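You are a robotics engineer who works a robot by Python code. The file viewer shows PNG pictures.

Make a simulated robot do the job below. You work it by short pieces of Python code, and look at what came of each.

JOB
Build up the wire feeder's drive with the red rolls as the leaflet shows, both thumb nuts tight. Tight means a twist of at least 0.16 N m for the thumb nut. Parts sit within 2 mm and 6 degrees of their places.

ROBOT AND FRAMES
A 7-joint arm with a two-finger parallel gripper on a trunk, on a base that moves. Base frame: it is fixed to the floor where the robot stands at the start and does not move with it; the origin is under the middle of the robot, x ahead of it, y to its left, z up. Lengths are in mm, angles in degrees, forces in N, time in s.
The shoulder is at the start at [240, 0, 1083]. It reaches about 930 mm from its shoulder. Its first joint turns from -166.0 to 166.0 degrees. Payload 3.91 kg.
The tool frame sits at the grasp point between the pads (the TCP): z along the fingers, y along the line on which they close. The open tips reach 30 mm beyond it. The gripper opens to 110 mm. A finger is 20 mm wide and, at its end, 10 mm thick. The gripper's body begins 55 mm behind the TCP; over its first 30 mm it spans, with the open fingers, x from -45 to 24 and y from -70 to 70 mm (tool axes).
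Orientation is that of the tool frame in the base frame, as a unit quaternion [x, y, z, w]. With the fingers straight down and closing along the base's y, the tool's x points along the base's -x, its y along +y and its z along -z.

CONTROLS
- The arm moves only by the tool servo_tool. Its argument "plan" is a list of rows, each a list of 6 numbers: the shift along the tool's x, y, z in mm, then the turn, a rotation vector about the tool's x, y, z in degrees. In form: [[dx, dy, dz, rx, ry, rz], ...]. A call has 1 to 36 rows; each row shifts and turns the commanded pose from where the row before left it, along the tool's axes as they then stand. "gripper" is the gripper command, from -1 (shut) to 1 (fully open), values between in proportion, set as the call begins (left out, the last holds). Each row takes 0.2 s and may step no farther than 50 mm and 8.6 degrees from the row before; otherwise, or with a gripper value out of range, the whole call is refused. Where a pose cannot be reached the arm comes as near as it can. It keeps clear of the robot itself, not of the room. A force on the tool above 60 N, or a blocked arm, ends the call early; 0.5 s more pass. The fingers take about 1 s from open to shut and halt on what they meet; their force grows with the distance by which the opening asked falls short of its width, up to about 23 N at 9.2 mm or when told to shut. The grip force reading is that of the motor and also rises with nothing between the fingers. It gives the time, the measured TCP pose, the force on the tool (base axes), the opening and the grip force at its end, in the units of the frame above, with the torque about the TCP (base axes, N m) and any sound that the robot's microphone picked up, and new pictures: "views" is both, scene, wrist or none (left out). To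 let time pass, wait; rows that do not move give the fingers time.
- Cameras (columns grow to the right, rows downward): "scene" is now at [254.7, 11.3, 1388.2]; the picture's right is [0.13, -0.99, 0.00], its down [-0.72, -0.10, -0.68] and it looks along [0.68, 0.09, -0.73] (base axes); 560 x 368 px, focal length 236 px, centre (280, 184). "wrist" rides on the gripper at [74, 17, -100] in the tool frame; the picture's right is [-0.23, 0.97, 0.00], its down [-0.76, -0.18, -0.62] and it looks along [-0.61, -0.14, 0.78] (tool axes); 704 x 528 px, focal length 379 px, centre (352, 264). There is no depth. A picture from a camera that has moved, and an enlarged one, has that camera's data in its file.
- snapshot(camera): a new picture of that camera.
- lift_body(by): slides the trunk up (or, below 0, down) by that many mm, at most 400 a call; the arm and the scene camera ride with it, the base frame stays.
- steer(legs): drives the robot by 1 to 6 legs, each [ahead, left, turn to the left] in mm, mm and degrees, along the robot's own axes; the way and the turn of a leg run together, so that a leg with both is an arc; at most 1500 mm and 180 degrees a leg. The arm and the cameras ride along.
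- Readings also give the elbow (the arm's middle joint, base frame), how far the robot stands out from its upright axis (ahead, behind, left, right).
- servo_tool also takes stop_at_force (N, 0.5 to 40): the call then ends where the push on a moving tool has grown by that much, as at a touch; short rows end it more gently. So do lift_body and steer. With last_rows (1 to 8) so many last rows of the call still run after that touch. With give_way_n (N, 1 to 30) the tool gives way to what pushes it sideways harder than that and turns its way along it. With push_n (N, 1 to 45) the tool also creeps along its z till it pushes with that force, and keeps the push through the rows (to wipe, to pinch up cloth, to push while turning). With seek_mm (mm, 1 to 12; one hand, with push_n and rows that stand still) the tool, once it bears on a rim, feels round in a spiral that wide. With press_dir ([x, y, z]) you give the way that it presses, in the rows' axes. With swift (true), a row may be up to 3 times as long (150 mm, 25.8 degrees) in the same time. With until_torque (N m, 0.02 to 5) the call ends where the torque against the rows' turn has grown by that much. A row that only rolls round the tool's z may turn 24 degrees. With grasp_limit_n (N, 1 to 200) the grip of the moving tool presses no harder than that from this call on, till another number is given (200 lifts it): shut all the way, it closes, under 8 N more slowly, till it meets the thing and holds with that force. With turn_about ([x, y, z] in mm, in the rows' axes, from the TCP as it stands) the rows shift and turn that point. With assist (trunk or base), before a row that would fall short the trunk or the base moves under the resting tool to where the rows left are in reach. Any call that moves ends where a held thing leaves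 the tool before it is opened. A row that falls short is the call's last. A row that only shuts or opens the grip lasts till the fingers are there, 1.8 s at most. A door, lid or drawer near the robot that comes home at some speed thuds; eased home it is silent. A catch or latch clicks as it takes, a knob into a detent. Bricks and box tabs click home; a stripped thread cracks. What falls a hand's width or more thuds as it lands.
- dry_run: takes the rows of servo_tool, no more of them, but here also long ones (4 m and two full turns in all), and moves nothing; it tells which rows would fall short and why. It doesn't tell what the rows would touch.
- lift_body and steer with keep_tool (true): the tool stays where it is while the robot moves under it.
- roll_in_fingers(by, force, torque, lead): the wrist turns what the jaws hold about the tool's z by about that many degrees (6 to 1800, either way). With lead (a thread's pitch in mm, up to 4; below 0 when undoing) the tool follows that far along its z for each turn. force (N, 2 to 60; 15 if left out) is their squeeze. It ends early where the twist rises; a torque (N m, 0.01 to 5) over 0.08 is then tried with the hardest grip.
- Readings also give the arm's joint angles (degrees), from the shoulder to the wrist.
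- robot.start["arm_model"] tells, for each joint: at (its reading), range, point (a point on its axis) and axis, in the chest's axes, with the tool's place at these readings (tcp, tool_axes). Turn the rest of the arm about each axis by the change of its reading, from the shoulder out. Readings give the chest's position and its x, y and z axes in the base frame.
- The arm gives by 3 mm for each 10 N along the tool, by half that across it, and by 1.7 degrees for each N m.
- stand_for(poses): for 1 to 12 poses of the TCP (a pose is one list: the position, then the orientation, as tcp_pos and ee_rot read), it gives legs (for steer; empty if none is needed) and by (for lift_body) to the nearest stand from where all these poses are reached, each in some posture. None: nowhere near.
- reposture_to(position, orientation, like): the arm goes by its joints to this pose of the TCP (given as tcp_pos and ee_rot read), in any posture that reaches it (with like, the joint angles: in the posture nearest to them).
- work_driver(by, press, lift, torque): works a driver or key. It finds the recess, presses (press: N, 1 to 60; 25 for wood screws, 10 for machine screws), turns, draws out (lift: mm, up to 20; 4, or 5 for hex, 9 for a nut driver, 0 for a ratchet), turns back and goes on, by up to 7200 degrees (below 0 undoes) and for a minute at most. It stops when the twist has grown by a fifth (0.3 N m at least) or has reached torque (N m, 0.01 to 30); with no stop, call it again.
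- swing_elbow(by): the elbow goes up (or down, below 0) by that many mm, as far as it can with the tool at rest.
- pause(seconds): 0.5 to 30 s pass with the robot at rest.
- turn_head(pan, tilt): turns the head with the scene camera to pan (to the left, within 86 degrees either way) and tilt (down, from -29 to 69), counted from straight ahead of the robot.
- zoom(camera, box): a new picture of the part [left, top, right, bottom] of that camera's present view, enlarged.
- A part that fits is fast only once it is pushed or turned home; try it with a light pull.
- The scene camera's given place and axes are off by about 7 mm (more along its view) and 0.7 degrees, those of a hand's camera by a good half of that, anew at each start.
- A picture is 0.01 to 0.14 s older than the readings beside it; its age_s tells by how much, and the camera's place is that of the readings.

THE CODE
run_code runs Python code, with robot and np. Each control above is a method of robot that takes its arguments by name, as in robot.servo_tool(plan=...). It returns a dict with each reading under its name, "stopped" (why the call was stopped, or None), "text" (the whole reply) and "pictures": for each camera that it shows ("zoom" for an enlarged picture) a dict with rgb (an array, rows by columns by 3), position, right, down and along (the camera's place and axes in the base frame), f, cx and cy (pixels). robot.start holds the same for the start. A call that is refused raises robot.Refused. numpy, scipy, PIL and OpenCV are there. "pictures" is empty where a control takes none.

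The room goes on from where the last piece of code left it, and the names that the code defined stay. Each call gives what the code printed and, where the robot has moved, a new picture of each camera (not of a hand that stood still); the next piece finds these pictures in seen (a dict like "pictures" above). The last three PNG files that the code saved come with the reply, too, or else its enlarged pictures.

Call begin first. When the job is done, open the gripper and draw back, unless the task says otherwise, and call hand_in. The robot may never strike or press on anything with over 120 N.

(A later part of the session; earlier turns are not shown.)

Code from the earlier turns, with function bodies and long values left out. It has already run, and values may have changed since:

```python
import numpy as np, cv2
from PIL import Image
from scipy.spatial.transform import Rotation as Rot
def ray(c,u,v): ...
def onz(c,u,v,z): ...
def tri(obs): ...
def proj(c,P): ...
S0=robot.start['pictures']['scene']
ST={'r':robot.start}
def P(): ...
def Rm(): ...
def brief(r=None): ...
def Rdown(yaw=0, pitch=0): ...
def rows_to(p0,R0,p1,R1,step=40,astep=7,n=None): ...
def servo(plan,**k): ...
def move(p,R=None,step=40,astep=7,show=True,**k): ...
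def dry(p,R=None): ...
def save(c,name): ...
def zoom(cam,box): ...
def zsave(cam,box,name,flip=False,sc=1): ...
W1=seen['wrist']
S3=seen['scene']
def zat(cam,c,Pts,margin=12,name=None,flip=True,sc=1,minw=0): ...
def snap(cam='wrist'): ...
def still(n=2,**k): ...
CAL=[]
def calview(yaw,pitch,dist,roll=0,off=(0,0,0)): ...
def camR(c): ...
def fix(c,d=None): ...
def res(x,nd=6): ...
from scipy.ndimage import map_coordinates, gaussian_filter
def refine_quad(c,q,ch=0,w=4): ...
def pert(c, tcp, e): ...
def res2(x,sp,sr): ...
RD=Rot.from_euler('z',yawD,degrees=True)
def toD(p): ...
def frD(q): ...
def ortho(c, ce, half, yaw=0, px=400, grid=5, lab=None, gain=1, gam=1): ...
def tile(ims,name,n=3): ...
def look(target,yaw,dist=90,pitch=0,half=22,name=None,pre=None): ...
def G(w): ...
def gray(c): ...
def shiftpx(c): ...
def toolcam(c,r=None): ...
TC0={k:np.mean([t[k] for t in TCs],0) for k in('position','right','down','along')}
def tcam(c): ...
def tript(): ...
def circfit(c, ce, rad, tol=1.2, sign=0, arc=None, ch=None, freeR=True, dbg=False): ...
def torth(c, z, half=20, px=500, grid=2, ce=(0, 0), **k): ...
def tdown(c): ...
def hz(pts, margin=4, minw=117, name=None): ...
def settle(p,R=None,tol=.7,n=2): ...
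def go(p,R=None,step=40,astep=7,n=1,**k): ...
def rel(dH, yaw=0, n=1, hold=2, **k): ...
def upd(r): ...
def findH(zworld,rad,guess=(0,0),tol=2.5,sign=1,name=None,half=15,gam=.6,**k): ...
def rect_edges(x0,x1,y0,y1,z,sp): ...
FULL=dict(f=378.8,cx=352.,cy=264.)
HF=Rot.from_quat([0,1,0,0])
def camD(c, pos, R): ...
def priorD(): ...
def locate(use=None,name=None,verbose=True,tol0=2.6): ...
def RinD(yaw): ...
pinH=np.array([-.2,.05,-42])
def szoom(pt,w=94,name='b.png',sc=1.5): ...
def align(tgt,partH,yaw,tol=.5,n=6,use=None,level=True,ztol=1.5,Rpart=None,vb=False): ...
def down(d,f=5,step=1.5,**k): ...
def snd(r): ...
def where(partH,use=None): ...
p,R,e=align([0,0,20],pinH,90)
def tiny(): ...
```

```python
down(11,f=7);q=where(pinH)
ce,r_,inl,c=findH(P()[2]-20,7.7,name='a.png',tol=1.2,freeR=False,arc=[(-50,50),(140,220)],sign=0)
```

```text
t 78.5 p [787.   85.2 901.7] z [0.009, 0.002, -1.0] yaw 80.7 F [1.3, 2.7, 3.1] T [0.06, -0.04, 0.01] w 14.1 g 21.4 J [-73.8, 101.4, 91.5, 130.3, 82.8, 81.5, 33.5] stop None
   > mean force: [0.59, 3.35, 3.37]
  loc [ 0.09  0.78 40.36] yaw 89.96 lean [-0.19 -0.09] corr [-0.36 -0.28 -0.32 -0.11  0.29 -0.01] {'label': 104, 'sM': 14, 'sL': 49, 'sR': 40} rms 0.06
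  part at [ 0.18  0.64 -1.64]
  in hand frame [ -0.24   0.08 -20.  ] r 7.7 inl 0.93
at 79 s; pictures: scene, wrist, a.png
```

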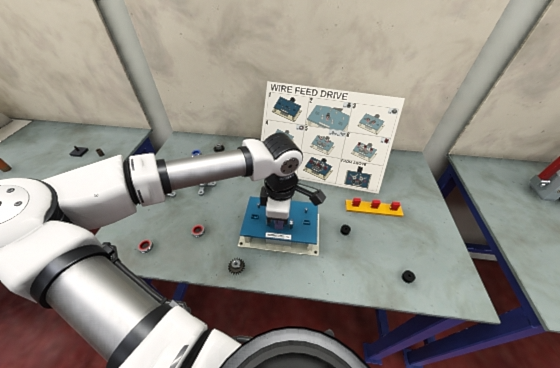

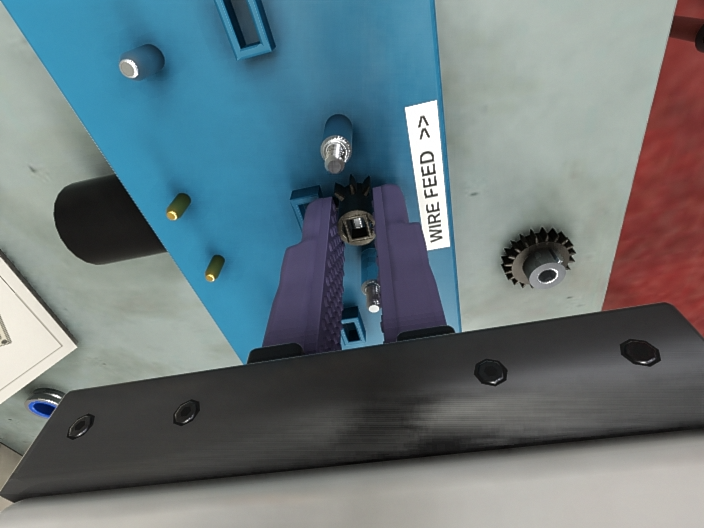

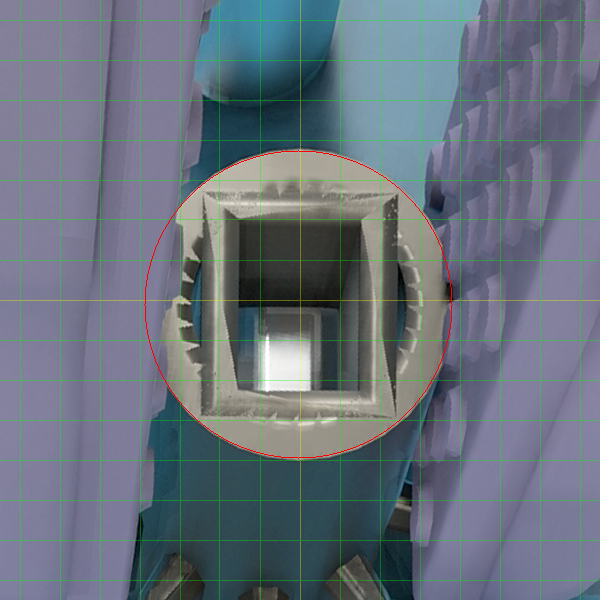

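```python
down(2,f=5,step=1);q=where(pinH)
servo([[0]*6]*3,gripper=G(24));brief()
rel([0,0,45],n=5);brief()
go(frD([0,0,105]),RinD(0))
servo([[0]*6]*2,gripper=G(70))
p,R=locate()
c=zat('wrist',camD(FULL,p,R),[[0,0,10]],minw=117);cd=camD(c,p,R)
print(circfit(cd,[0,0,22],7.7,1.5))
tile([ortho(cd,[0,0,22],16,0,500,2,gam=.6),ortho(cd,[0,0,8],16,0,500,2,gam=.6)],'a.png',2)
```

```text
t 79.6 p [787.   85.3 901.6] z [0.008, -0.001, -1.0] yaw 80.7 F [0.4, 1.4, 0.3] T [0.04, -0.04, -0.01] w 14.1 g 21.5 J [-74.0, 101.3, 91.5, 130.3, 82.7, 81.4, 33.6] stop stopped in row 3: the force on the tool changed by as much as was asked; the commanded pose now lies on the row's line, as far along as the tool got
   > stopped in row 3: the force on the tool changed by as much as was asked; the commanded pose now lies on the row's line, as far along as the tool got
  loc [ 0.07  0.9  40.32] yaw 89.94 lean [-0.2   0.07] corr [-0.36 -0.26 -0.26 -0.11  0.29 -0.04] {'label': 104, 'sM': 14, 'sL': 49, 'sR': 40} rms 0.06
  part at [ 0.17  0.65 -1.68]
t 80.7 p [787.   85.4 901.7] z [0.008, -0.001, -1.0] yaw 80.7 F [1.3, -0.3, -0.1] T [0.02, 0.02, 0.05] w 24.0 g 0.0 J [-74.0, 101.3, 91.5, 130.3, 82.7, 81.4, 33.6] stop None
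t 82.2 p [786.8  84.8 947.3] z [0.008, -0.001, -1.0] yaw 80.7 F [-0.3, -0.5, 0.5] T [0.0, -0.01, 0.0] w 24.0 g 0.0 J [-74.8, 104.1, 85.2, 129.3, 76.5, 84.5, 34.9] stop None
t 86.4 p [786.   84.6 966.2] z [0.006, -0.002, -1.0] yaw -9.3 F [0.1, 0.5, 0.0] T [0.02, 0.01, 0.01] w 24.0 g 0.0 J [-73.8, 97.2, 78.8, 128.5, 77.5, 94.0, 123.4] stop None
  loc [ -0.44   0.07 104.66] yaw 0.07 lean [-0.24  0.15] corr [ 0.01 -0.24 -0.52 -0.07  0.11  0.05] {'label': 114, 'sM': 54, 'sL': 54, 'sR': 54} rms 0.06
(array([-0.3 , -0.13, 22.  ]), 7.61, 0.86)
at 88 s; pictures: scene, wrist, a.png
```

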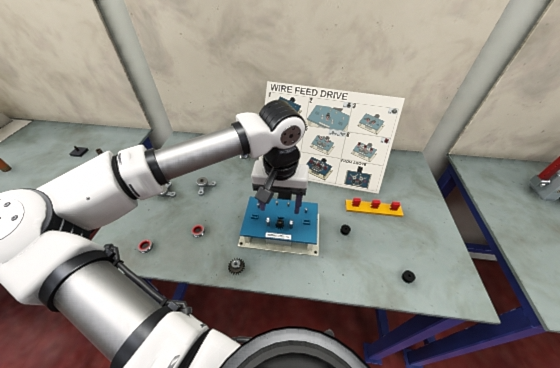

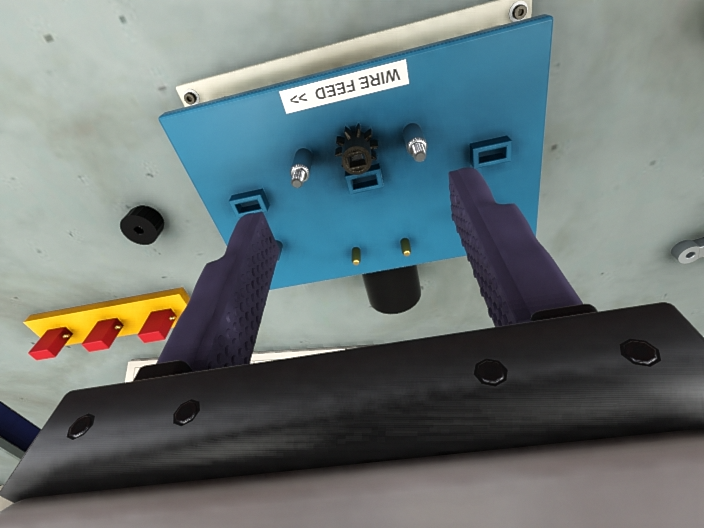

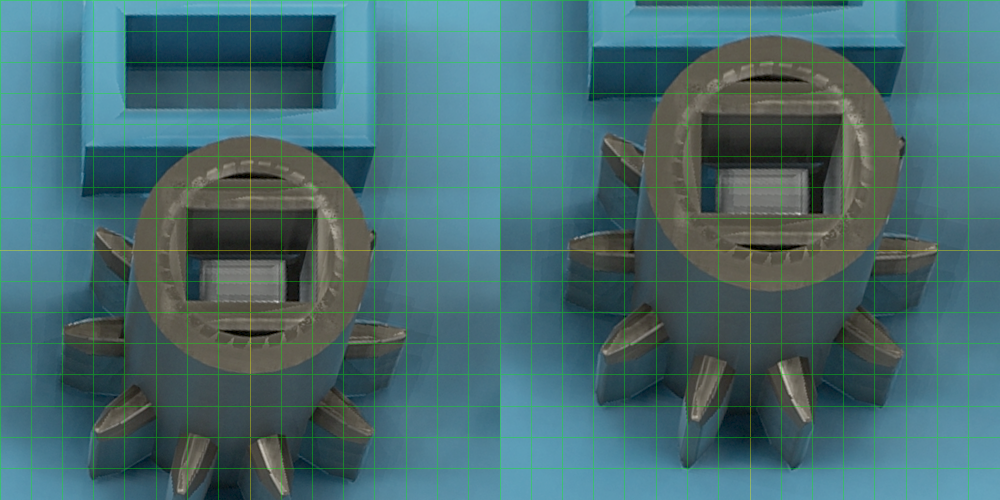

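```python
gp=tri([(fix(CAL[6]['z']),388,478),(fix(S3) if False else S3,235,263)]);print(gp)
gp=onz(fix(CAL[6]['z']),388,478,818);print(gp)
go([730,190,975],Rdown(-10))
GV=[look(gp,-10,80,half=24,name='a.png'),look(gp,80,80,half=24,name='b.png')]
```

```text
(array([702.69, 203.38, 815.19]), [1.49, 1.49])
[704.1  199.87 818.  ]
t 89.9 p [729.1 190.5 975. ] z [-0.006, -0.001, -1.0] yaw -9.6 F [0.0, -0.4, -0.1] T [-0.01, 0.0, 0.0] w 70.5 g 0.2 J [-95.2, 93.9, 74.0, 135.2, 75.5, 98.4, 138.1] stop None
t 91.1 p [705.1 198.7 897.6] z [0.005, 0.008, -1.0] yaw -10.3 F [-0.6, 0.6, 0.7] T [0.0, 0.02, -0.01] w 70.5 g 0.1 J [-100.8, 88.4, 85.9, 141.5, 88.2, 93.9, 139.6] stop None
t 94.5 p [702.9 199.9 898.4] z [0.004, 0.001, -1.0] yaw 80.0 F [-0.1, 0.1, -0.4] T [0.05, 0.01, -0.01] w 70.5 g 0.0 J [-101.4, 89.7, 86.8, 141.6, 87.8, 92.1, 49.8] stop None
at 95 s; pictures: scene, wrist, a.png, b.png
```

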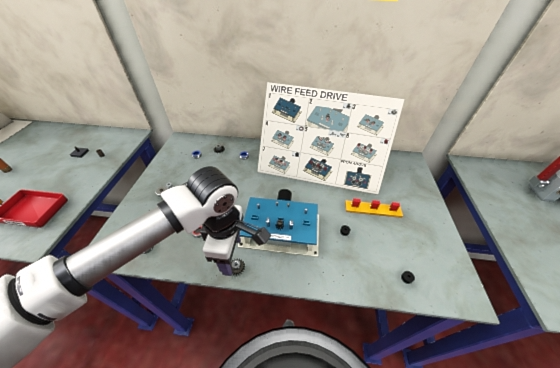

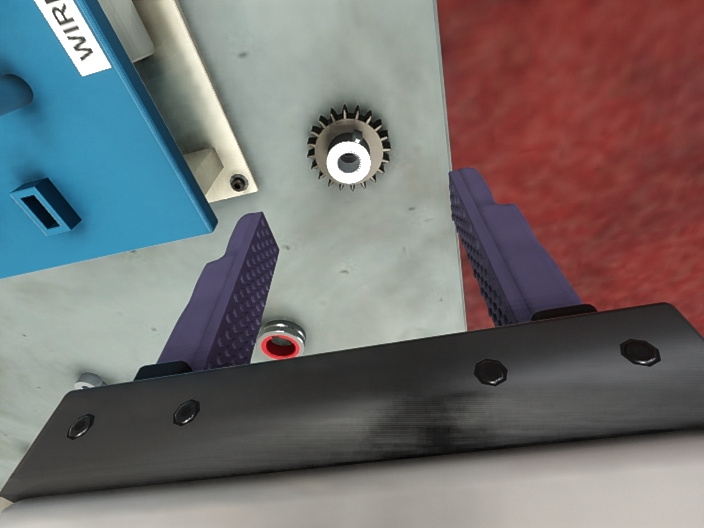

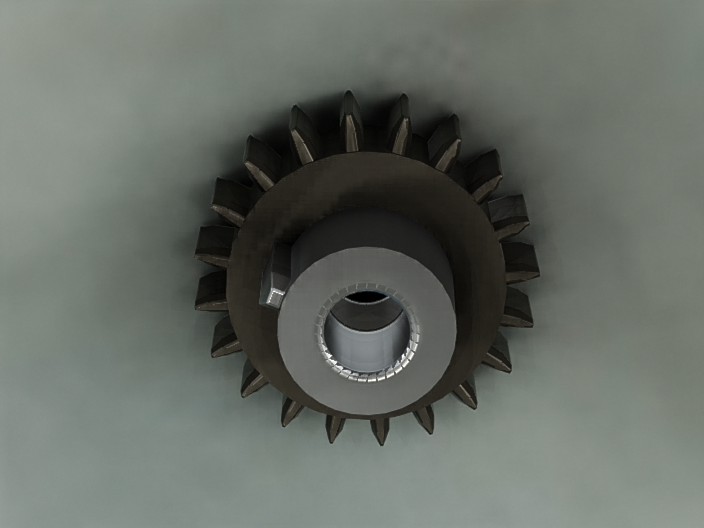

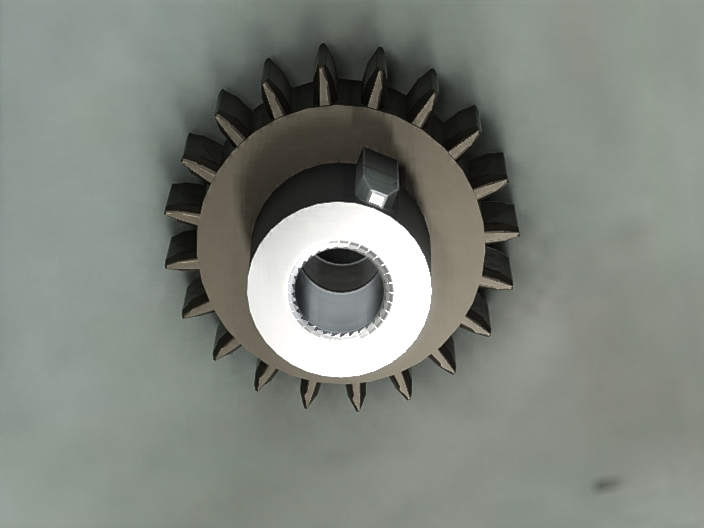

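```python
gt,e=tri([(GV[0],367,333),(GV[1],340,289)]);print(gt,e)
gd,e=tri([(GV[0],366,284),(GV[1],341,243)]);print('disc',gd,e)
for c in GV:
    print(circfit(c,gt,11,1.5,sign=-1),circfit(c,gd,18,1.5))
tile([ortho(c,gt,26,0,520,5,gam=.6) for c in GV]+[ortho(c,gd,26,0,520,5,gam=.6) for c in GV],'a.png',2)
```

```text
[707.15 198.17 820.36] [1.14, 1.14]
disc [707.17 198.24 805.89] [0.99, 0.99]
(array([708.39, 198.49, 820.36]), 10.78, 1.0) (array([709.3 , 198.13, 805.89]), 17.94, 0.8)
(array([706.33, 198.02, 820.36]), 10.78, 1.0) (array([706.74, 198.89, 805.89]), 17.91, 0.85)
at 95 s; pictures: a.png
```

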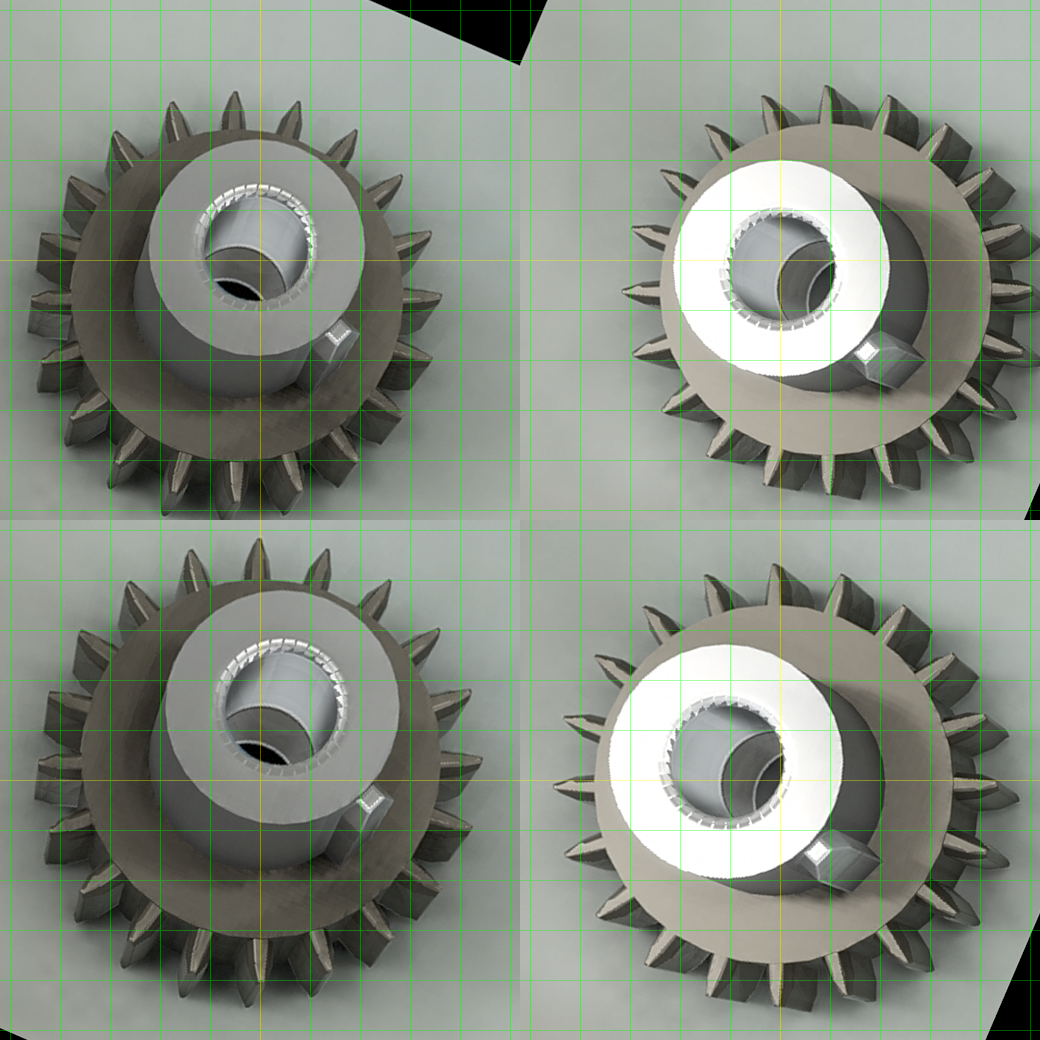

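```python
ZT=798.8   # bench top in TCP readings
def zavg():
    c=snap();zc=np.array(c['position'])-Rm().apply(TC0['position'])
    return (P()[2]*2+zc[2])/3
def approach(xy,yaw,ztop,rad,ztcp,w,sign=0,hover=22,half=15,**k):
    servo([[0]*6],gripper=G(w))
    go([xy[0],xy[1],max(P()[2],ztcp+hover)],Rdown(yaw))
    go([xy[0],xy[1],ztcp+hover],Rdown(yaw),step=15)
    ce,r_,inl,c=findH(ztop,rad,sign=sign,name='a.png',tol=3,half=half,**k)
    if inl<.5 or np.linalg.norm(ce[:2])>5: print('NOT FOUND');return None
    r=rel([ce[0],ce[1],ztcp-P()[2]],n=4,stop_at_force=5);brief()
    if r['stopped']: return None
    for i in range(4):
        ce,r_,inl,c=findH(ztop,rad,sign=sign,name='b.png',half=half,**k)
        if inl<.5: print('NOT FOUND');return None
        if abs(ce[0])<.9 and abs(ce[1])<.6 or i==3: break
        rel([ce[0]*.7,ce[1]*.7,0])
    return ce
ce=approach([707.3,198.2],45.3,ZT+22,10.78,ZT+41,40,half=24)
```

```text
t 98.4 p [708.2 198.1 897.8] z [0.004, 0.006, -1.0] yaw 45.2 F [-0.6, -0.2, 0.7] T [0.0, 0.0, 0.03] w 40.5 g 0.2 J [-100.2, 87.6, 88.0, 141.3, 90.4, 93.2, 83.9] stop None
t 100.8 p [709.2 197.3 860.3] z [-0.003, -0.003, -1.0] yaw 45.6 F [-0.5, -0.9, 0.5] T [0.02, 0.01, 0.03] w 40.5 g 0.1 J [-100.5, 84.5, 94.5, 140.4, 96.7, 91.3, 84.4] stop None
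  in hand frame [ -1.06   1.   -39.5 ] r 10.78 inl 0.99
t 102.2 p [707.7 197.3 839.1] z [-0.003, -0.003, -1.0] yaw 45.6 F [-0.5, -0.5, 0.6] T [-0.02, -0.03, 0.03] w 40.5 g 0.1 J [-100.8, 83.5, 98.1, 140.1, 100.1, 89.8, 84.6] stop None
  in hand frame [ -0.87   0.49 -18.3 ] r 10.69 inl 0.91
at 102 s; pictures: scene, wrist, a.png, b.png
```

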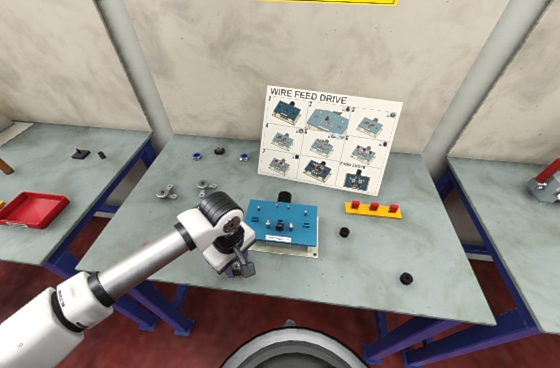

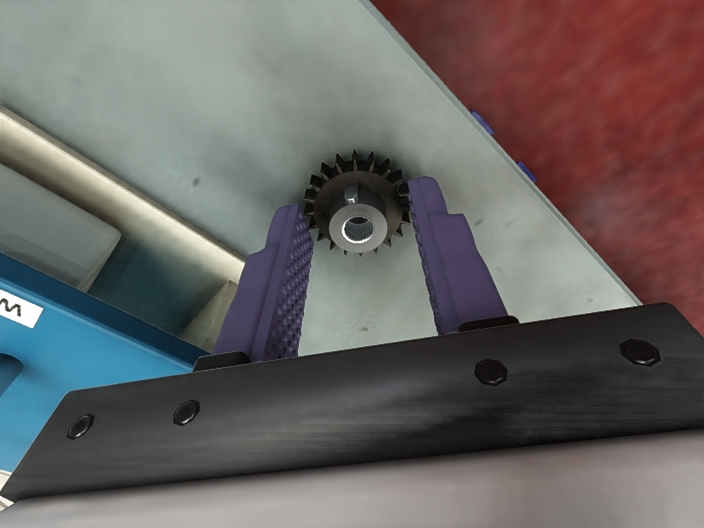

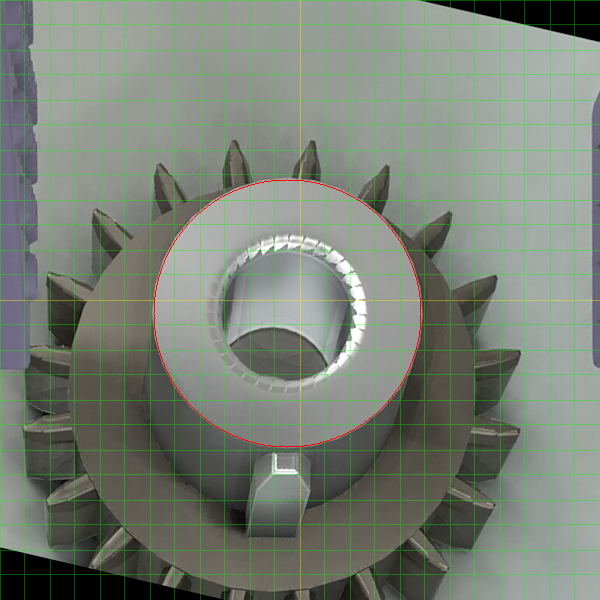

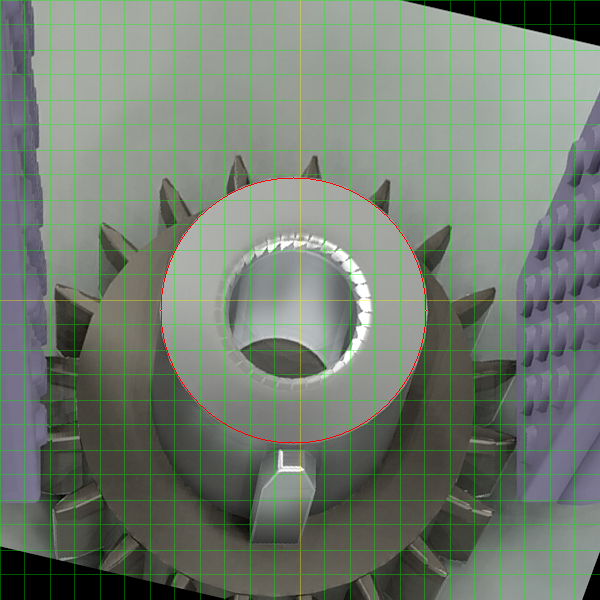

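```python
def grasp(w):
    zs=[zavg()]
    servo([[0]*6]*2,gripper=G(w+4))
    servo([[0]*6]*3,gripper=-1);brief();zs.append(zavg())
    for i in range(3):
        rel([0,0,6],hold=1);zs.append(zavg()-6*(i+1))
    print('  z at grip',np.array(zs));brief();return float(np.mean(zs))
def teeth(cd,ce,N=20,r0=19.,r1=21.6,arcs=None,name=None):
    # tooth phase from the tips' silhouettes / tops on the plane ce[2]
    an=np.radians(np.arange(0,360,.25));rr=np.linspace(r0,r1,10)
    Pw=np.array(ce)+np.stack([np.cos(an)[:,None]*rr,np.sin(an)[:,None]*rr,0*an[:,None]*rr],-1)
    uv=proj(cd,Pw.reshape(-1,3));v=map_coordinates(gray(cd),[uv[:,1]-.5,uv[:,0]-.5],order=1).reshape(len(an),-1).mean(1)
    out=[]
    for a,b in arcs:
        m=((np.degrees(an)-a)%360)<(b-a);z=np.sum((v[m]-v[m].mean())*np.exp(1j*N*an[m]));out.append(np.degrees(np.angle(-z))/N)
    return out
def drawgear(cd,ce,ph,name,half=25,px=750,N=20,rt=22.2):
    im=ortho(cd,ce,half,0,px,0,gam=.6);sc=px/2/half
    for k in range(N):
        a=np.radians(ph+360/N*k);f=lambda r:(int(round((px/2-r*np.sin(a)*sc)*16)),int(round((px/2-r*np.cos(a)*sc)*16)))
        cv2.line(im,f(rt-1.5),f(rt+1.5),(255,0,0),1,cv2.LINE_AA,4)
    cv2.circle(im,(px//2,px//2),int(17.9*sc),(0,255,0),1)
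    Image.fromarray(im).save(name)
zg=grasp(21.6);gtop=ZT+22-zg
ce,r_,inl,c=findH(P()[2]+gtop,10.75,sign=0,half=26,arc=[(-55,55),(125,165),(195,235)],tol=1.5)
gearH=ce-[0,0,22];print(gearH)
drawgear(tdown(c),ce-[0,0,14],9,'a.png')
print(circfit(tdown(c),ce-[0,0,14],17.9,1,arc=[(140,220)],freeR=False))
```

```text
t 104.4 p [707.4 197.9 840.9] z [-0.002, -0.005, -1.0] yaw 45.6 F [0.4, 0.0, -0.8] T [0.0, -0.03, 0.01] w 20.9 g 23.0 J [-100.9, 83.5, 98.1, 140.2, 100.1, 89.8, 84.6] stop None
  z at grip [839.39 840.28 838.92 841.25 839.02]
t 106.5 p [707.1 197.  857. ] z [-0.003, -0.003, -1.0] yaw 45.6 F [-0.3, -0.5, -1.1] T [0.0, 0.02, -0.05] w 20.6 g 22.7 J [-100.6, 85.4, 93.4, 140.9, 95.2, 91.4, 84.0] stop None
  in hand frame [  0.21   0.21 -18.97] r 10.76 inl 0.82
[  0.21   0.21 -40.97]
(array([  1.31,   0.01, -32.97]), 17.9, 0.67)
at 106 s; pictures: scene, wrist, a.png
```

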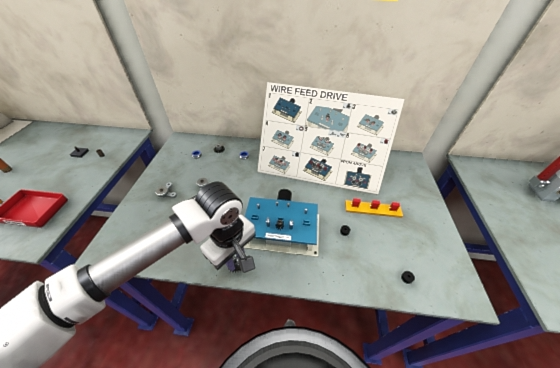

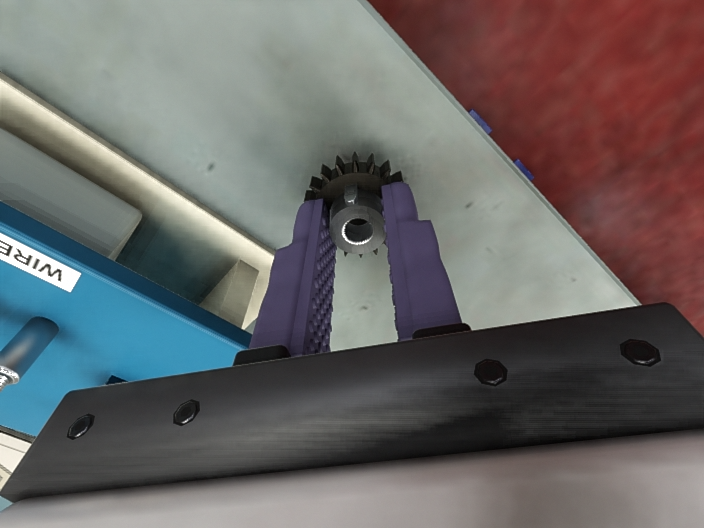

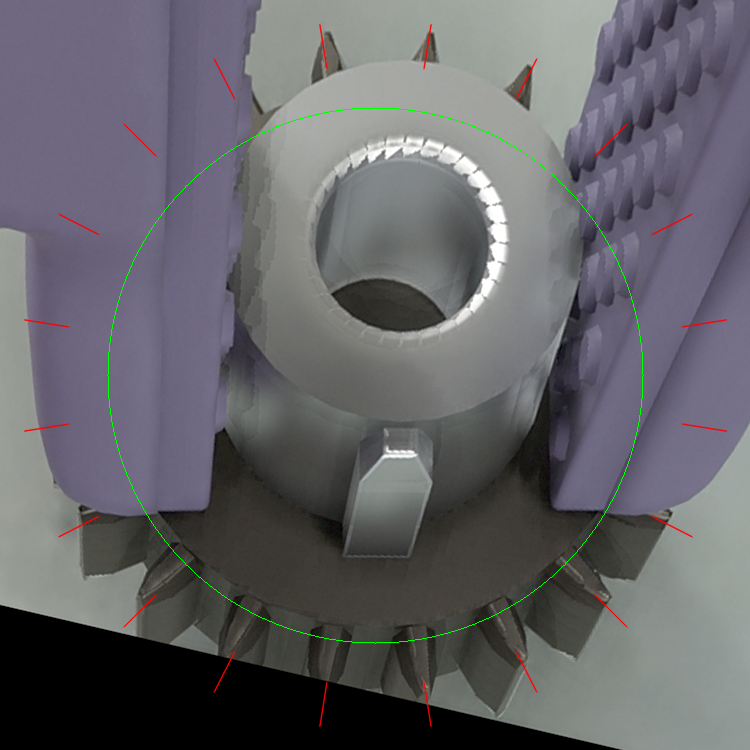

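```python
def cfit(pts):
    pts=np.array(pts)[:,:2];A=np.c_[2*pts,np.ones(len(pts))];s=np.linalg.lstsq(A,(pts**2).sum(1),rcond=None)[0];return s[:2],np.sqrt(s[2]+s[0]**2+s[1]**2)
c=GV[1]
tops=[(321,74),(381,78),(437,97),(481,133),(508,180),(519,235),(512,288),(490,335),(453,373),(409,399),(358,411),(306,408),(257,390),(215,358),(183,316),(166,266),(166,212),(183,160),(216,116),(264,85)]
bots=[(323,43),(381,46),(434,68),(268,57),(220,89),(478,105)]
for z in (806.8,808.8): print(z,cfit([onz(c,*u,z) for u in tops]),[np.round(onz(c,*tops[i],z)-onz(c,*bots[j],798.8),2)[:2] for i,j in((0,0),(1,1),(2,2),(19,3))])
for z in (818.8,820.8): print(z,circfit(c,onz(c,340,289,z),10.8,1,sign=-1))
gearH=ce-[0,0,22]
cg=hz([[0,0,-30]],minw=190)
drawgear(tdown(cg),ce-[0,0,12],9,'a.png')
```

```text
806.8 (array([706.52, 198.54]), np.float64(21.863178800569603)) [array([0.55, 1.11]), array([0.56, 1.22]), array([0.27, 0.93]), array([0.43, 0.76])]
808.8 (array([706.17, 197.81]), np.float64(21.63430792261746)) [array([0.27, 0.59]), array([0.35, 0.67]), array([0.1 , 0.33]), array([0.08, 0.26])]
818.8 (array([706.62, 198.63, 818.8 ]), 10.88, 1.0)
820.8 (array([706.25, 197.85, 820.8 ]), 10.76, 1.0)
at 106 s; pictures: a.png
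```

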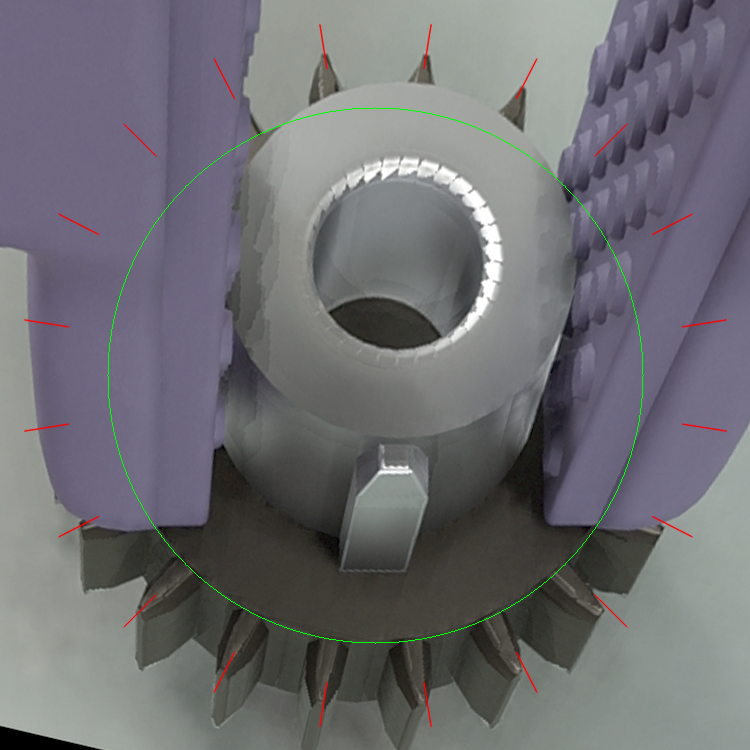

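```python
go([707,197,965],step=30)
go(frD([0,30.5,95]),RinD(90),step=30)
p,R,e=align([0,30.47,36],gearH,90,tol=1.0)
p,R,e=align([0,30.47,26],gearH,90,tol=.5)
szoom(frD([0,15,20]),name='a.png')
```

```text
t 108.3 p [707.8 196.9 965. ] z [-0.003, -0.003, -1.0] yaw 45.6 F [0.5, 0.7, -1.6] T [-0.01, -0.02, 0.0] w 20.6 g 23.2 J [-99.4, 93.0, 74.8, 139.0, 76.2, 97.6, 83.5] stop None
t 111.2 p [793.1 113.8 954.9] z [-0.003, 0.0, -1.0] yaw 81.1 F [0.6, 0.1, -0.1] T [0.02, 0.03, -0.01] w 20.6 g 22.7 J [-77.8, 98.0, 82.1, 127.6, 78.7, 91.5, 38.5] stop None
  loc [ 1.13 30.48 94.06] yaw 90.23 lean [ 0.3  -0.13] corr [-0.71  0.21  0.19  0.14  0.14 -0.15] {'label': 97, 'sM': 53} rms 0.05
  err [ -0.71  -0.32 -17.09] ang [-0.3   0.13 -0.23]
  err [-0.92 -0.9   0.21] ang [-0.32 -0.02 -0.23]
  err [ 0.06 -0.77  0.66] ang [-0.38 -0.02 -0.24]
  loc [ 0.42 31.05 76.3 ] yaw 90.24 lean [0.38 0.02] corr [-0.45  0.43  0.42 -0.01  0.22 -0.15] {'label': 98, 'sM': 52, 'sL': 8} rms 0.06
  err [ 0.06 -0.77 -9.33] ang [-0.38 -0.02 -0.24]
  err [0.52 0.63 0.2 ] ang [-0.41 -0.07 -0.24]
  err [ 0.46  0.55 -0.01] ang [-0.39 -0.05 -0.24]
  err [-0.61 -0.58 -0.07] ang [-0.4  -0.06 -0.26]
  err [ 0.25  0.57 -0.88] ang [-0.37 -0.01 -0.24]
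  err [ 0.18  0.51 -0.51] ang [-0.38 -0.05 -0.26]
  err [ 0.23 -0.57 -1.18] ang [-0.35 -0.09 -0.27]
at 118 s; pictures: scene, wrist, a.png
```

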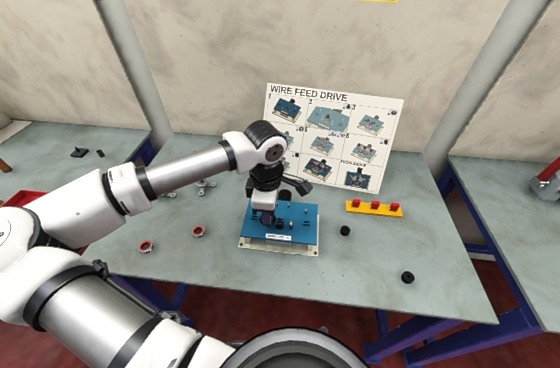

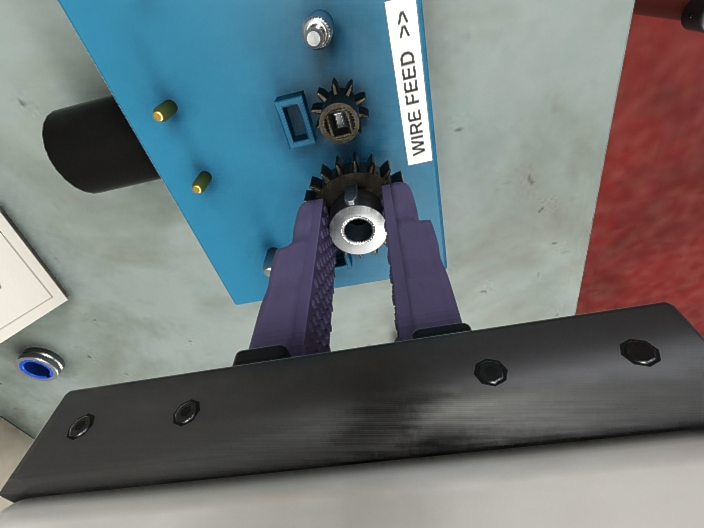

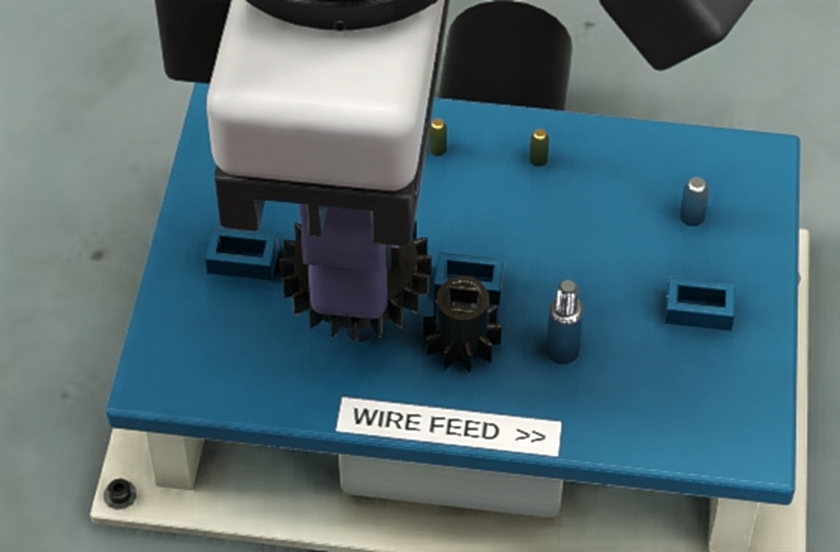

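```python
def insert(xy,partH,zend,step=4,f=6,maxit=14,use=None,gain=.6,dead=.35):
    stops=0;lastz=None
    for i in range(maxit):
        p,R=locate(use,verbose=False);q=p+R.apply(partH);e=np.array(xy)-q[:2]
        r=ST['r'];F=RD.inv().apply(r.get('mean force',r['contact_force']))
        print('  part',q,'yaw %.1f'%np.degrees(np.arctan2(*R.apply([1,0,0])[[1,0]])),'F',F,'STOP' if r['stopped'] else '')
        if q[2]<zend: break
        if r['stopped'] and i>0:
            stops=stops+1 if lastz is not None and lastz-q[2]<.6 else 1
            if stops>=2: break
        lastz=q[2]
        d=np.r_[e*gain*(np.abs(e)>dead),0];dt=(R*HF).inv().apply(d)
        dz=min(step,q[2]-zend+1.5);n=int(np.ceil(dz/1.4))
        rows=[[float(dt[0]),float(dt[1]),0,0,0,0]]+[[0,0,dz/n,0,0,0]]*n+[[0]*6]*2
        r=servo(rows,stop_at_force=f)
        if 'sound' in r['text'] or 'click' in r['text']: snd(r)
    return q
q=insert([0,30.47],gearH,-1.5);tiny()
```

```text
part [-0.24 31.04 27.18] yaw 90.3 F [-0.18  0.16 -1.1 ] 
  part [-0.42 30.98 22.3 ] yaw 90.3 F [-0.17 -0.26 -0.89] 
  part [ 0.31 30.51 17.89] yaw 90.3 F [-0.16 -0.84 -0.54] 
  part [ 0.33 30.5  14.49] yaw 90.2 F [ 0.04 -0.33 -0.97] 
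  part [ 0.15 30.49 10.37] yaw 90.3 F [-0.06 -0.67 -0.64] 
  part [ 0.27 30.38  6.3 ] yaw 90.2 F [-0.34  0.46 -1.37] 
  part [ 0.24 30.48  2.6 ] yaw 90.2 F [-0.16 -0.69 -1.14] 
  part [ 0.19 30.51 -0.27] yaw 90.3 F [-0.39  0.1   2.14] 
  part [ 0.15 30.5  -0.33] yaw 90.2 F [-0.47  0.7   7.72] STOP
  part [ 0.23 30.46 -0.41] yaw 90.2 F [-0.66  0.91  0.6 ] STOP
at 130 s; pictures: scene, wrist, z.png
```

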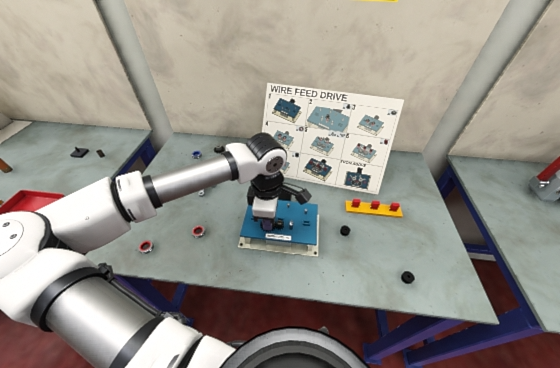

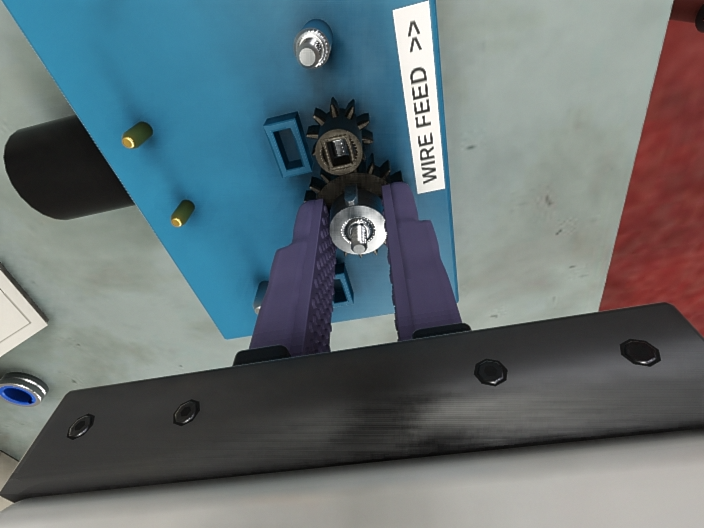

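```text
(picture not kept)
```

```python
servo([[0]*6]*3,gripper=G(30));brief()
rel([0,0,60],n=6);brief()
go([780,140,1000],Rdown(10))
servo([[0]*6],gripper=G(70))
g2=tri([(S0,241,118),(fix(W1),594,44),(S3,219,147)]);print(g2)
g2=g2[0]
poses=[list(map(float,[g2[0],g2[1],z]))+list(map(float,Rdown(0).as_quat())) for z in(838,900)]
print(robot.stand_for(poses=poses)['text'])
```

```text
t 131.4 p [793.  113.  902.6] z [-0.003, 0.0, -1.0] yaw 81.1 F [-0.3, -0.2, -0.2] T [0.01, 0.03, 0.02] w 29.7 g 0.0 J [-77.6, 94.8, 89.4, 128.8, 85.7, 87.6, 37.8] stop None
t 133.1 p [793.1 114.3 962.4] z [-0.001, 0.002, -1.0] yaw 81.1 F [0.3, -0.7, -0.4] T [0.03, -0.02, -0.01] w 29.7 g 0.0 J [-77.8, 99.5, 80.2, 126.9, 76.4, 92.1, 38.8] stop None
t 137.0 p [ 778.4  139.5 1000.9] z [0.002, -0.002, -1.0] yaw 10.2 F [-0.1, 0.5, 0.0] T [0.01, 0.01, -0.01] w 29.7 g 0.1 J [-82.5, 98.7, 73.3, 127.3, 72.8, 97.6, 112.5] stop None
(array([1206.25,  317.68,  799.23]), [6.14, 7.23, 2.75])
legs: [[225.0, 150.0, 0.0]]
by: 0.0
at 138 s; pictures: scene, wrist
```

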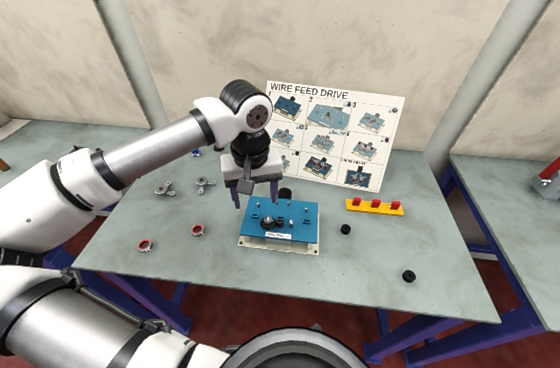

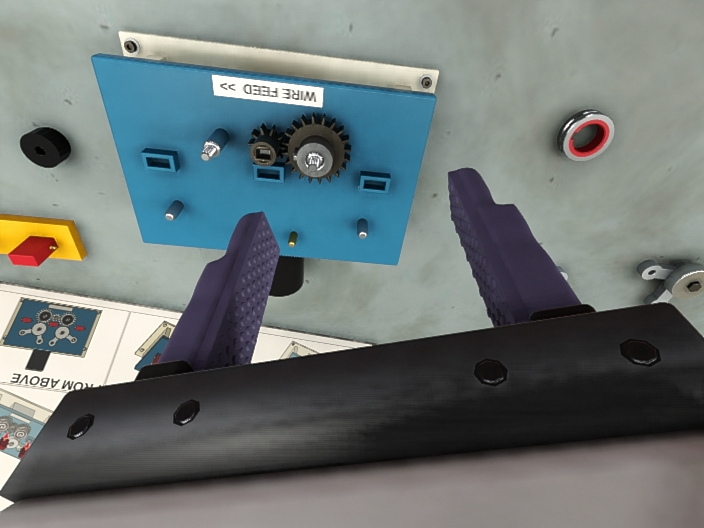

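```python
sh=np.array([419,93.])
u=np.array([1,.08]);u/=np.linalg.norm(u)
for d in(600,640,670,690,710):
    xy=sh+u*d
    for z in (838,900):
        r=robot.dry_run(plan=rows_to(P(),Rm(),[*xy,z],Rdown(10),49,8.5));print(d,z,r['text'][:200])
print(onz(fix(W1),594,44,820),onz(S3,219,145,820),onz(S0,241,116,820))
tiny()
```

```text
600 838 every row is in reach
600 900 every row is in reach
640 838 every row is in reach
640 900 every row is in reach
670 838 every row is in reach
670 900 every row is in reach
690 838 every row is in reach
690 900 every row is in reach
710 838 every row is in reach
710 900 every row is in reach
[1183.92  300.11  820.  ] [1188.24  309.54  820.  ] [1181.01  313.24  820.  ]
at 138 s; pictures: scene, wrist, z.png
```

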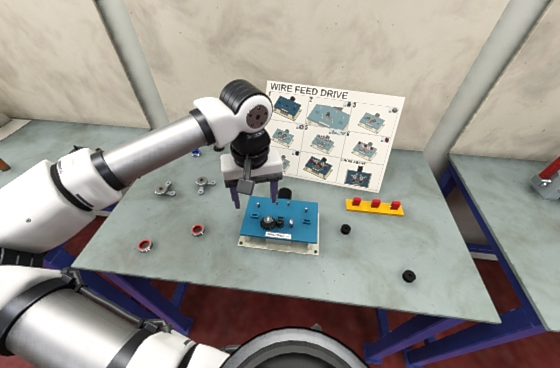

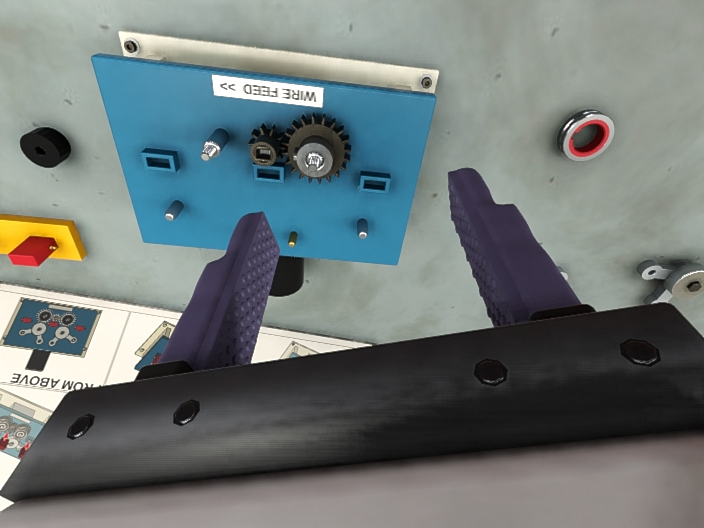

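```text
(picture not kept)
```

```python
r=upd(robot.steer(legs=[[75,200,0]]));brief();print(r['robot x, y, heading'],r['elbow'],r['stands out'])
go([1080,330,960],Rdown(-5))
```

```text
t 140.5 p [887.7 323.  999.7] z [0.002, -0.002, -1.0] yaw 10.2 F [-0.1, 0.1, 0.7] T [-0.01, -0.02, 0.02] w 70.0 g 0.0 J [-82.4, 98.7, 73.4, 127.3, 72.9, 97.5, 112.6] stop None
[293.5, 315.4, -10.0] [662.9, 603.5, 1149.3] [637.0, 340.0, 417.0, 340.0]
t 143.3 p [1080.   329.4  960. ] z [0.0, 0.0, -1.0] yaw -4.9 F [-0.3, 0.7, 0.5] T [0.02, 0.0, -0.04] w 70.0 g 0.1 J [-60.5, 95.9, 83.9, 89.5, 84.2, 96.2, 145.3] stop None
at 143 s; pictures: scene, wrist
```

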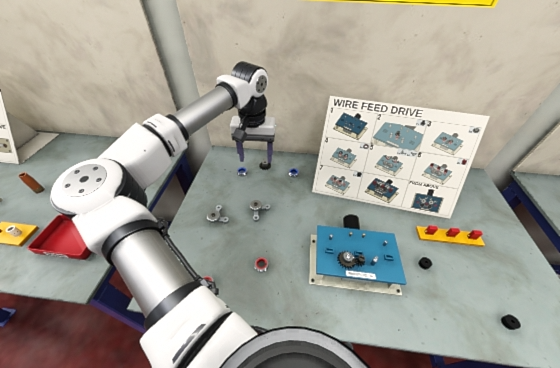

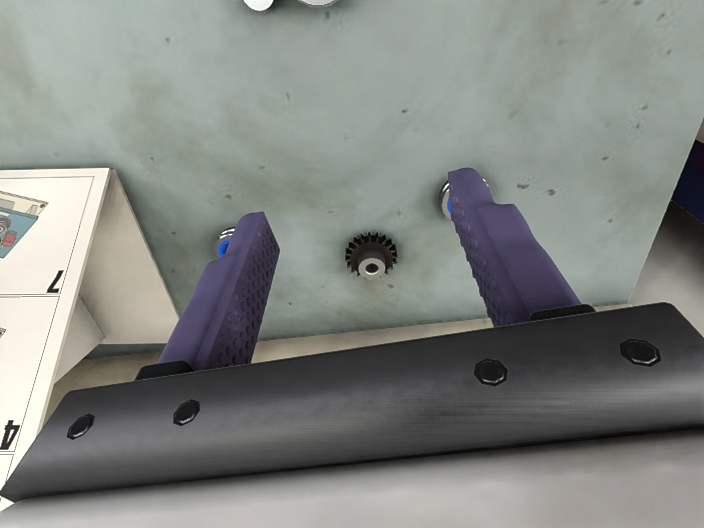

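```python
c=fix(seen['wrist'])
g2=onz(c,372,268,ZT+22);print('gear',g2,'wall',onz(c,372,332,ZT),onz(c,629,303,ZT),'leaf',onz(c,112,168,ZT),onz(c,178,343,ZT),'blue',onz(c,228,245,ZT+12),onz(c,465,200,ZT+12))
z=fix(zat('wrist',c,[g2],minw=117))
ce,r_,inl=circfit(z,g2,10.8,2);print(ce,r_,inl)
Image.fromarray(ortho(z,ce,26,0,700,5,gam=.7)).save('a.png')
```

```text
gear [1192.01  307.56  820.8 ] wall [1289.1   280.16  798.8 ] [1325.04  522.81  798.8 ] leaf [1060.97  149.35  798.8 ] [1243.     82.69  798.8 ] blue [1141.51  202.57  810.8 ] [1159.49  388.49  810.8 ]
[1192.77  307.25  820.8 ] 10.72 0.85
at 143 s; pictures: a.png
```

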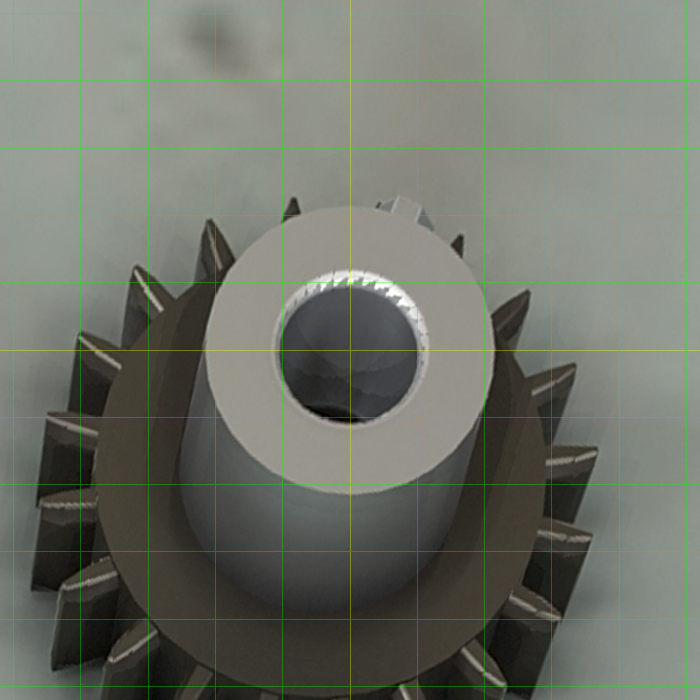

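```python
d=dry([1192.8,307.2,900],Rdown(-21.6))
d2=dry([1192.8,307.2,839],Rdown(-21.6))
if 'every row' in d['text'] and 'every row' in d2['text']:
    go([1170,307,920],Rdown(-21.6),step=25)
    ce=approach([1192.8,307.2],-21.6,ZT+22,10.78,ZT+41.8,40,half=24)
    print(ST['r']['elbow'])
```

```text
would fall short: row 3 (row 3: joint 7 at its end (1 is at the shoulder); short by 11.0 mm and 2.0 degrees; another posture of the arm reaches the last pose; with assist the robot looks for a place from which the rows are in reach)
would fall short: row 4 (row 4: joint 7 at its end (1 is at the shoulder); short by 16.0 mm and 2.0 degrees; another posture of the arm reaches the last pose; with assist the robot looks for a place from which the rows are in reach)
at 143 s; pictures: scene, wrist
```

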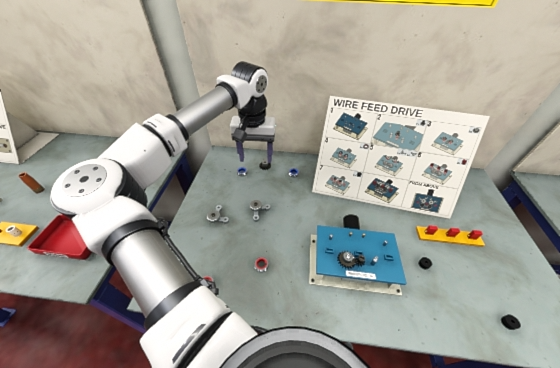

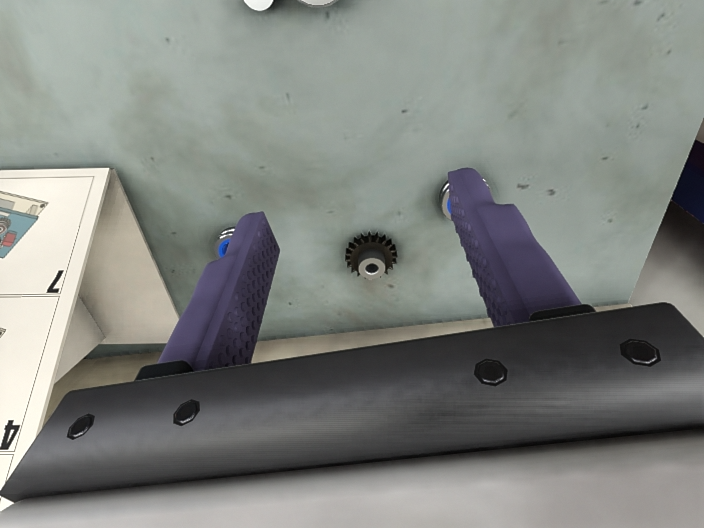

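```python
d=dry([1192.8,307.2,900],Rdown(14.4))
d2=dry([1192.8,307.2,839],Rdown(14.4))
if 'every row' in d['text'] and 'every row' in d2['text']:
    go([1170,307,920],Rdown(14.4),step=25)
    ce=approach([1192.8,307.2],14.4,ZT+22,10.78,ZT+41.8,40,half=24)
    print(ST['r']['elbow'])
```

```text
every row is in reach
every row is in reach
t 146.1 p [1171.   307.9  919.1] z [-0.002, -0.002, -1.0] yaw 14.6 F [-0.1, 0.5, -0.4] T [-0.01, -0.01, 0.01] w 70.0 g 0.0 J [-45.3, 93.5, 88.4, 64.9, 87.4, 92.9, 135.8] stop None
t 149.0 p [1194.1  303.8  918.8] z [-0.0, 0.002, -1.0] yaw 14.1 F [-0.1, -0.6, -0.2] T [0.02, -0.01, 0.03] w 40.0 g 0.0 J [-40.6, 93.4, 88.9, 56.2, 87.8, 92.9, 140.3] stop None
t 151.5 p [1192.2  308.   861.3] z [-0.0, 0.002, -1.0] yaw 14.1 F [-0.6, -0.1, 0.5] T [0.0, -0.01, 0.01] w 40.0 g 0.1 J [-41.3, 89.2, 91.4, 57.4, 90.0, 88.5, 139.9] stop None
  in hand frame [  0.69  -0.74 -40.5 ] r 10.74 inl 1.0
t 152.9 p [1192.6  307.7  841. ] z [-0.0, 0.002, -1.0] yaw 14.1 F [-0.6, -0.7, 0.3] T [0.02, 0.0, -0.03] w 40.0 g 0.0 J [-40.8, 87.7, 92.2, 56.6, 90.8, 87.0, 140.1] stop None
  in hand frame [ -0.21   0.57 -20.2 ] r 10.75 inl 0.86
[854.8, 430.7, 1065.8]
at 153 s; pictures: scene, wrist, a.png, b.png
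```

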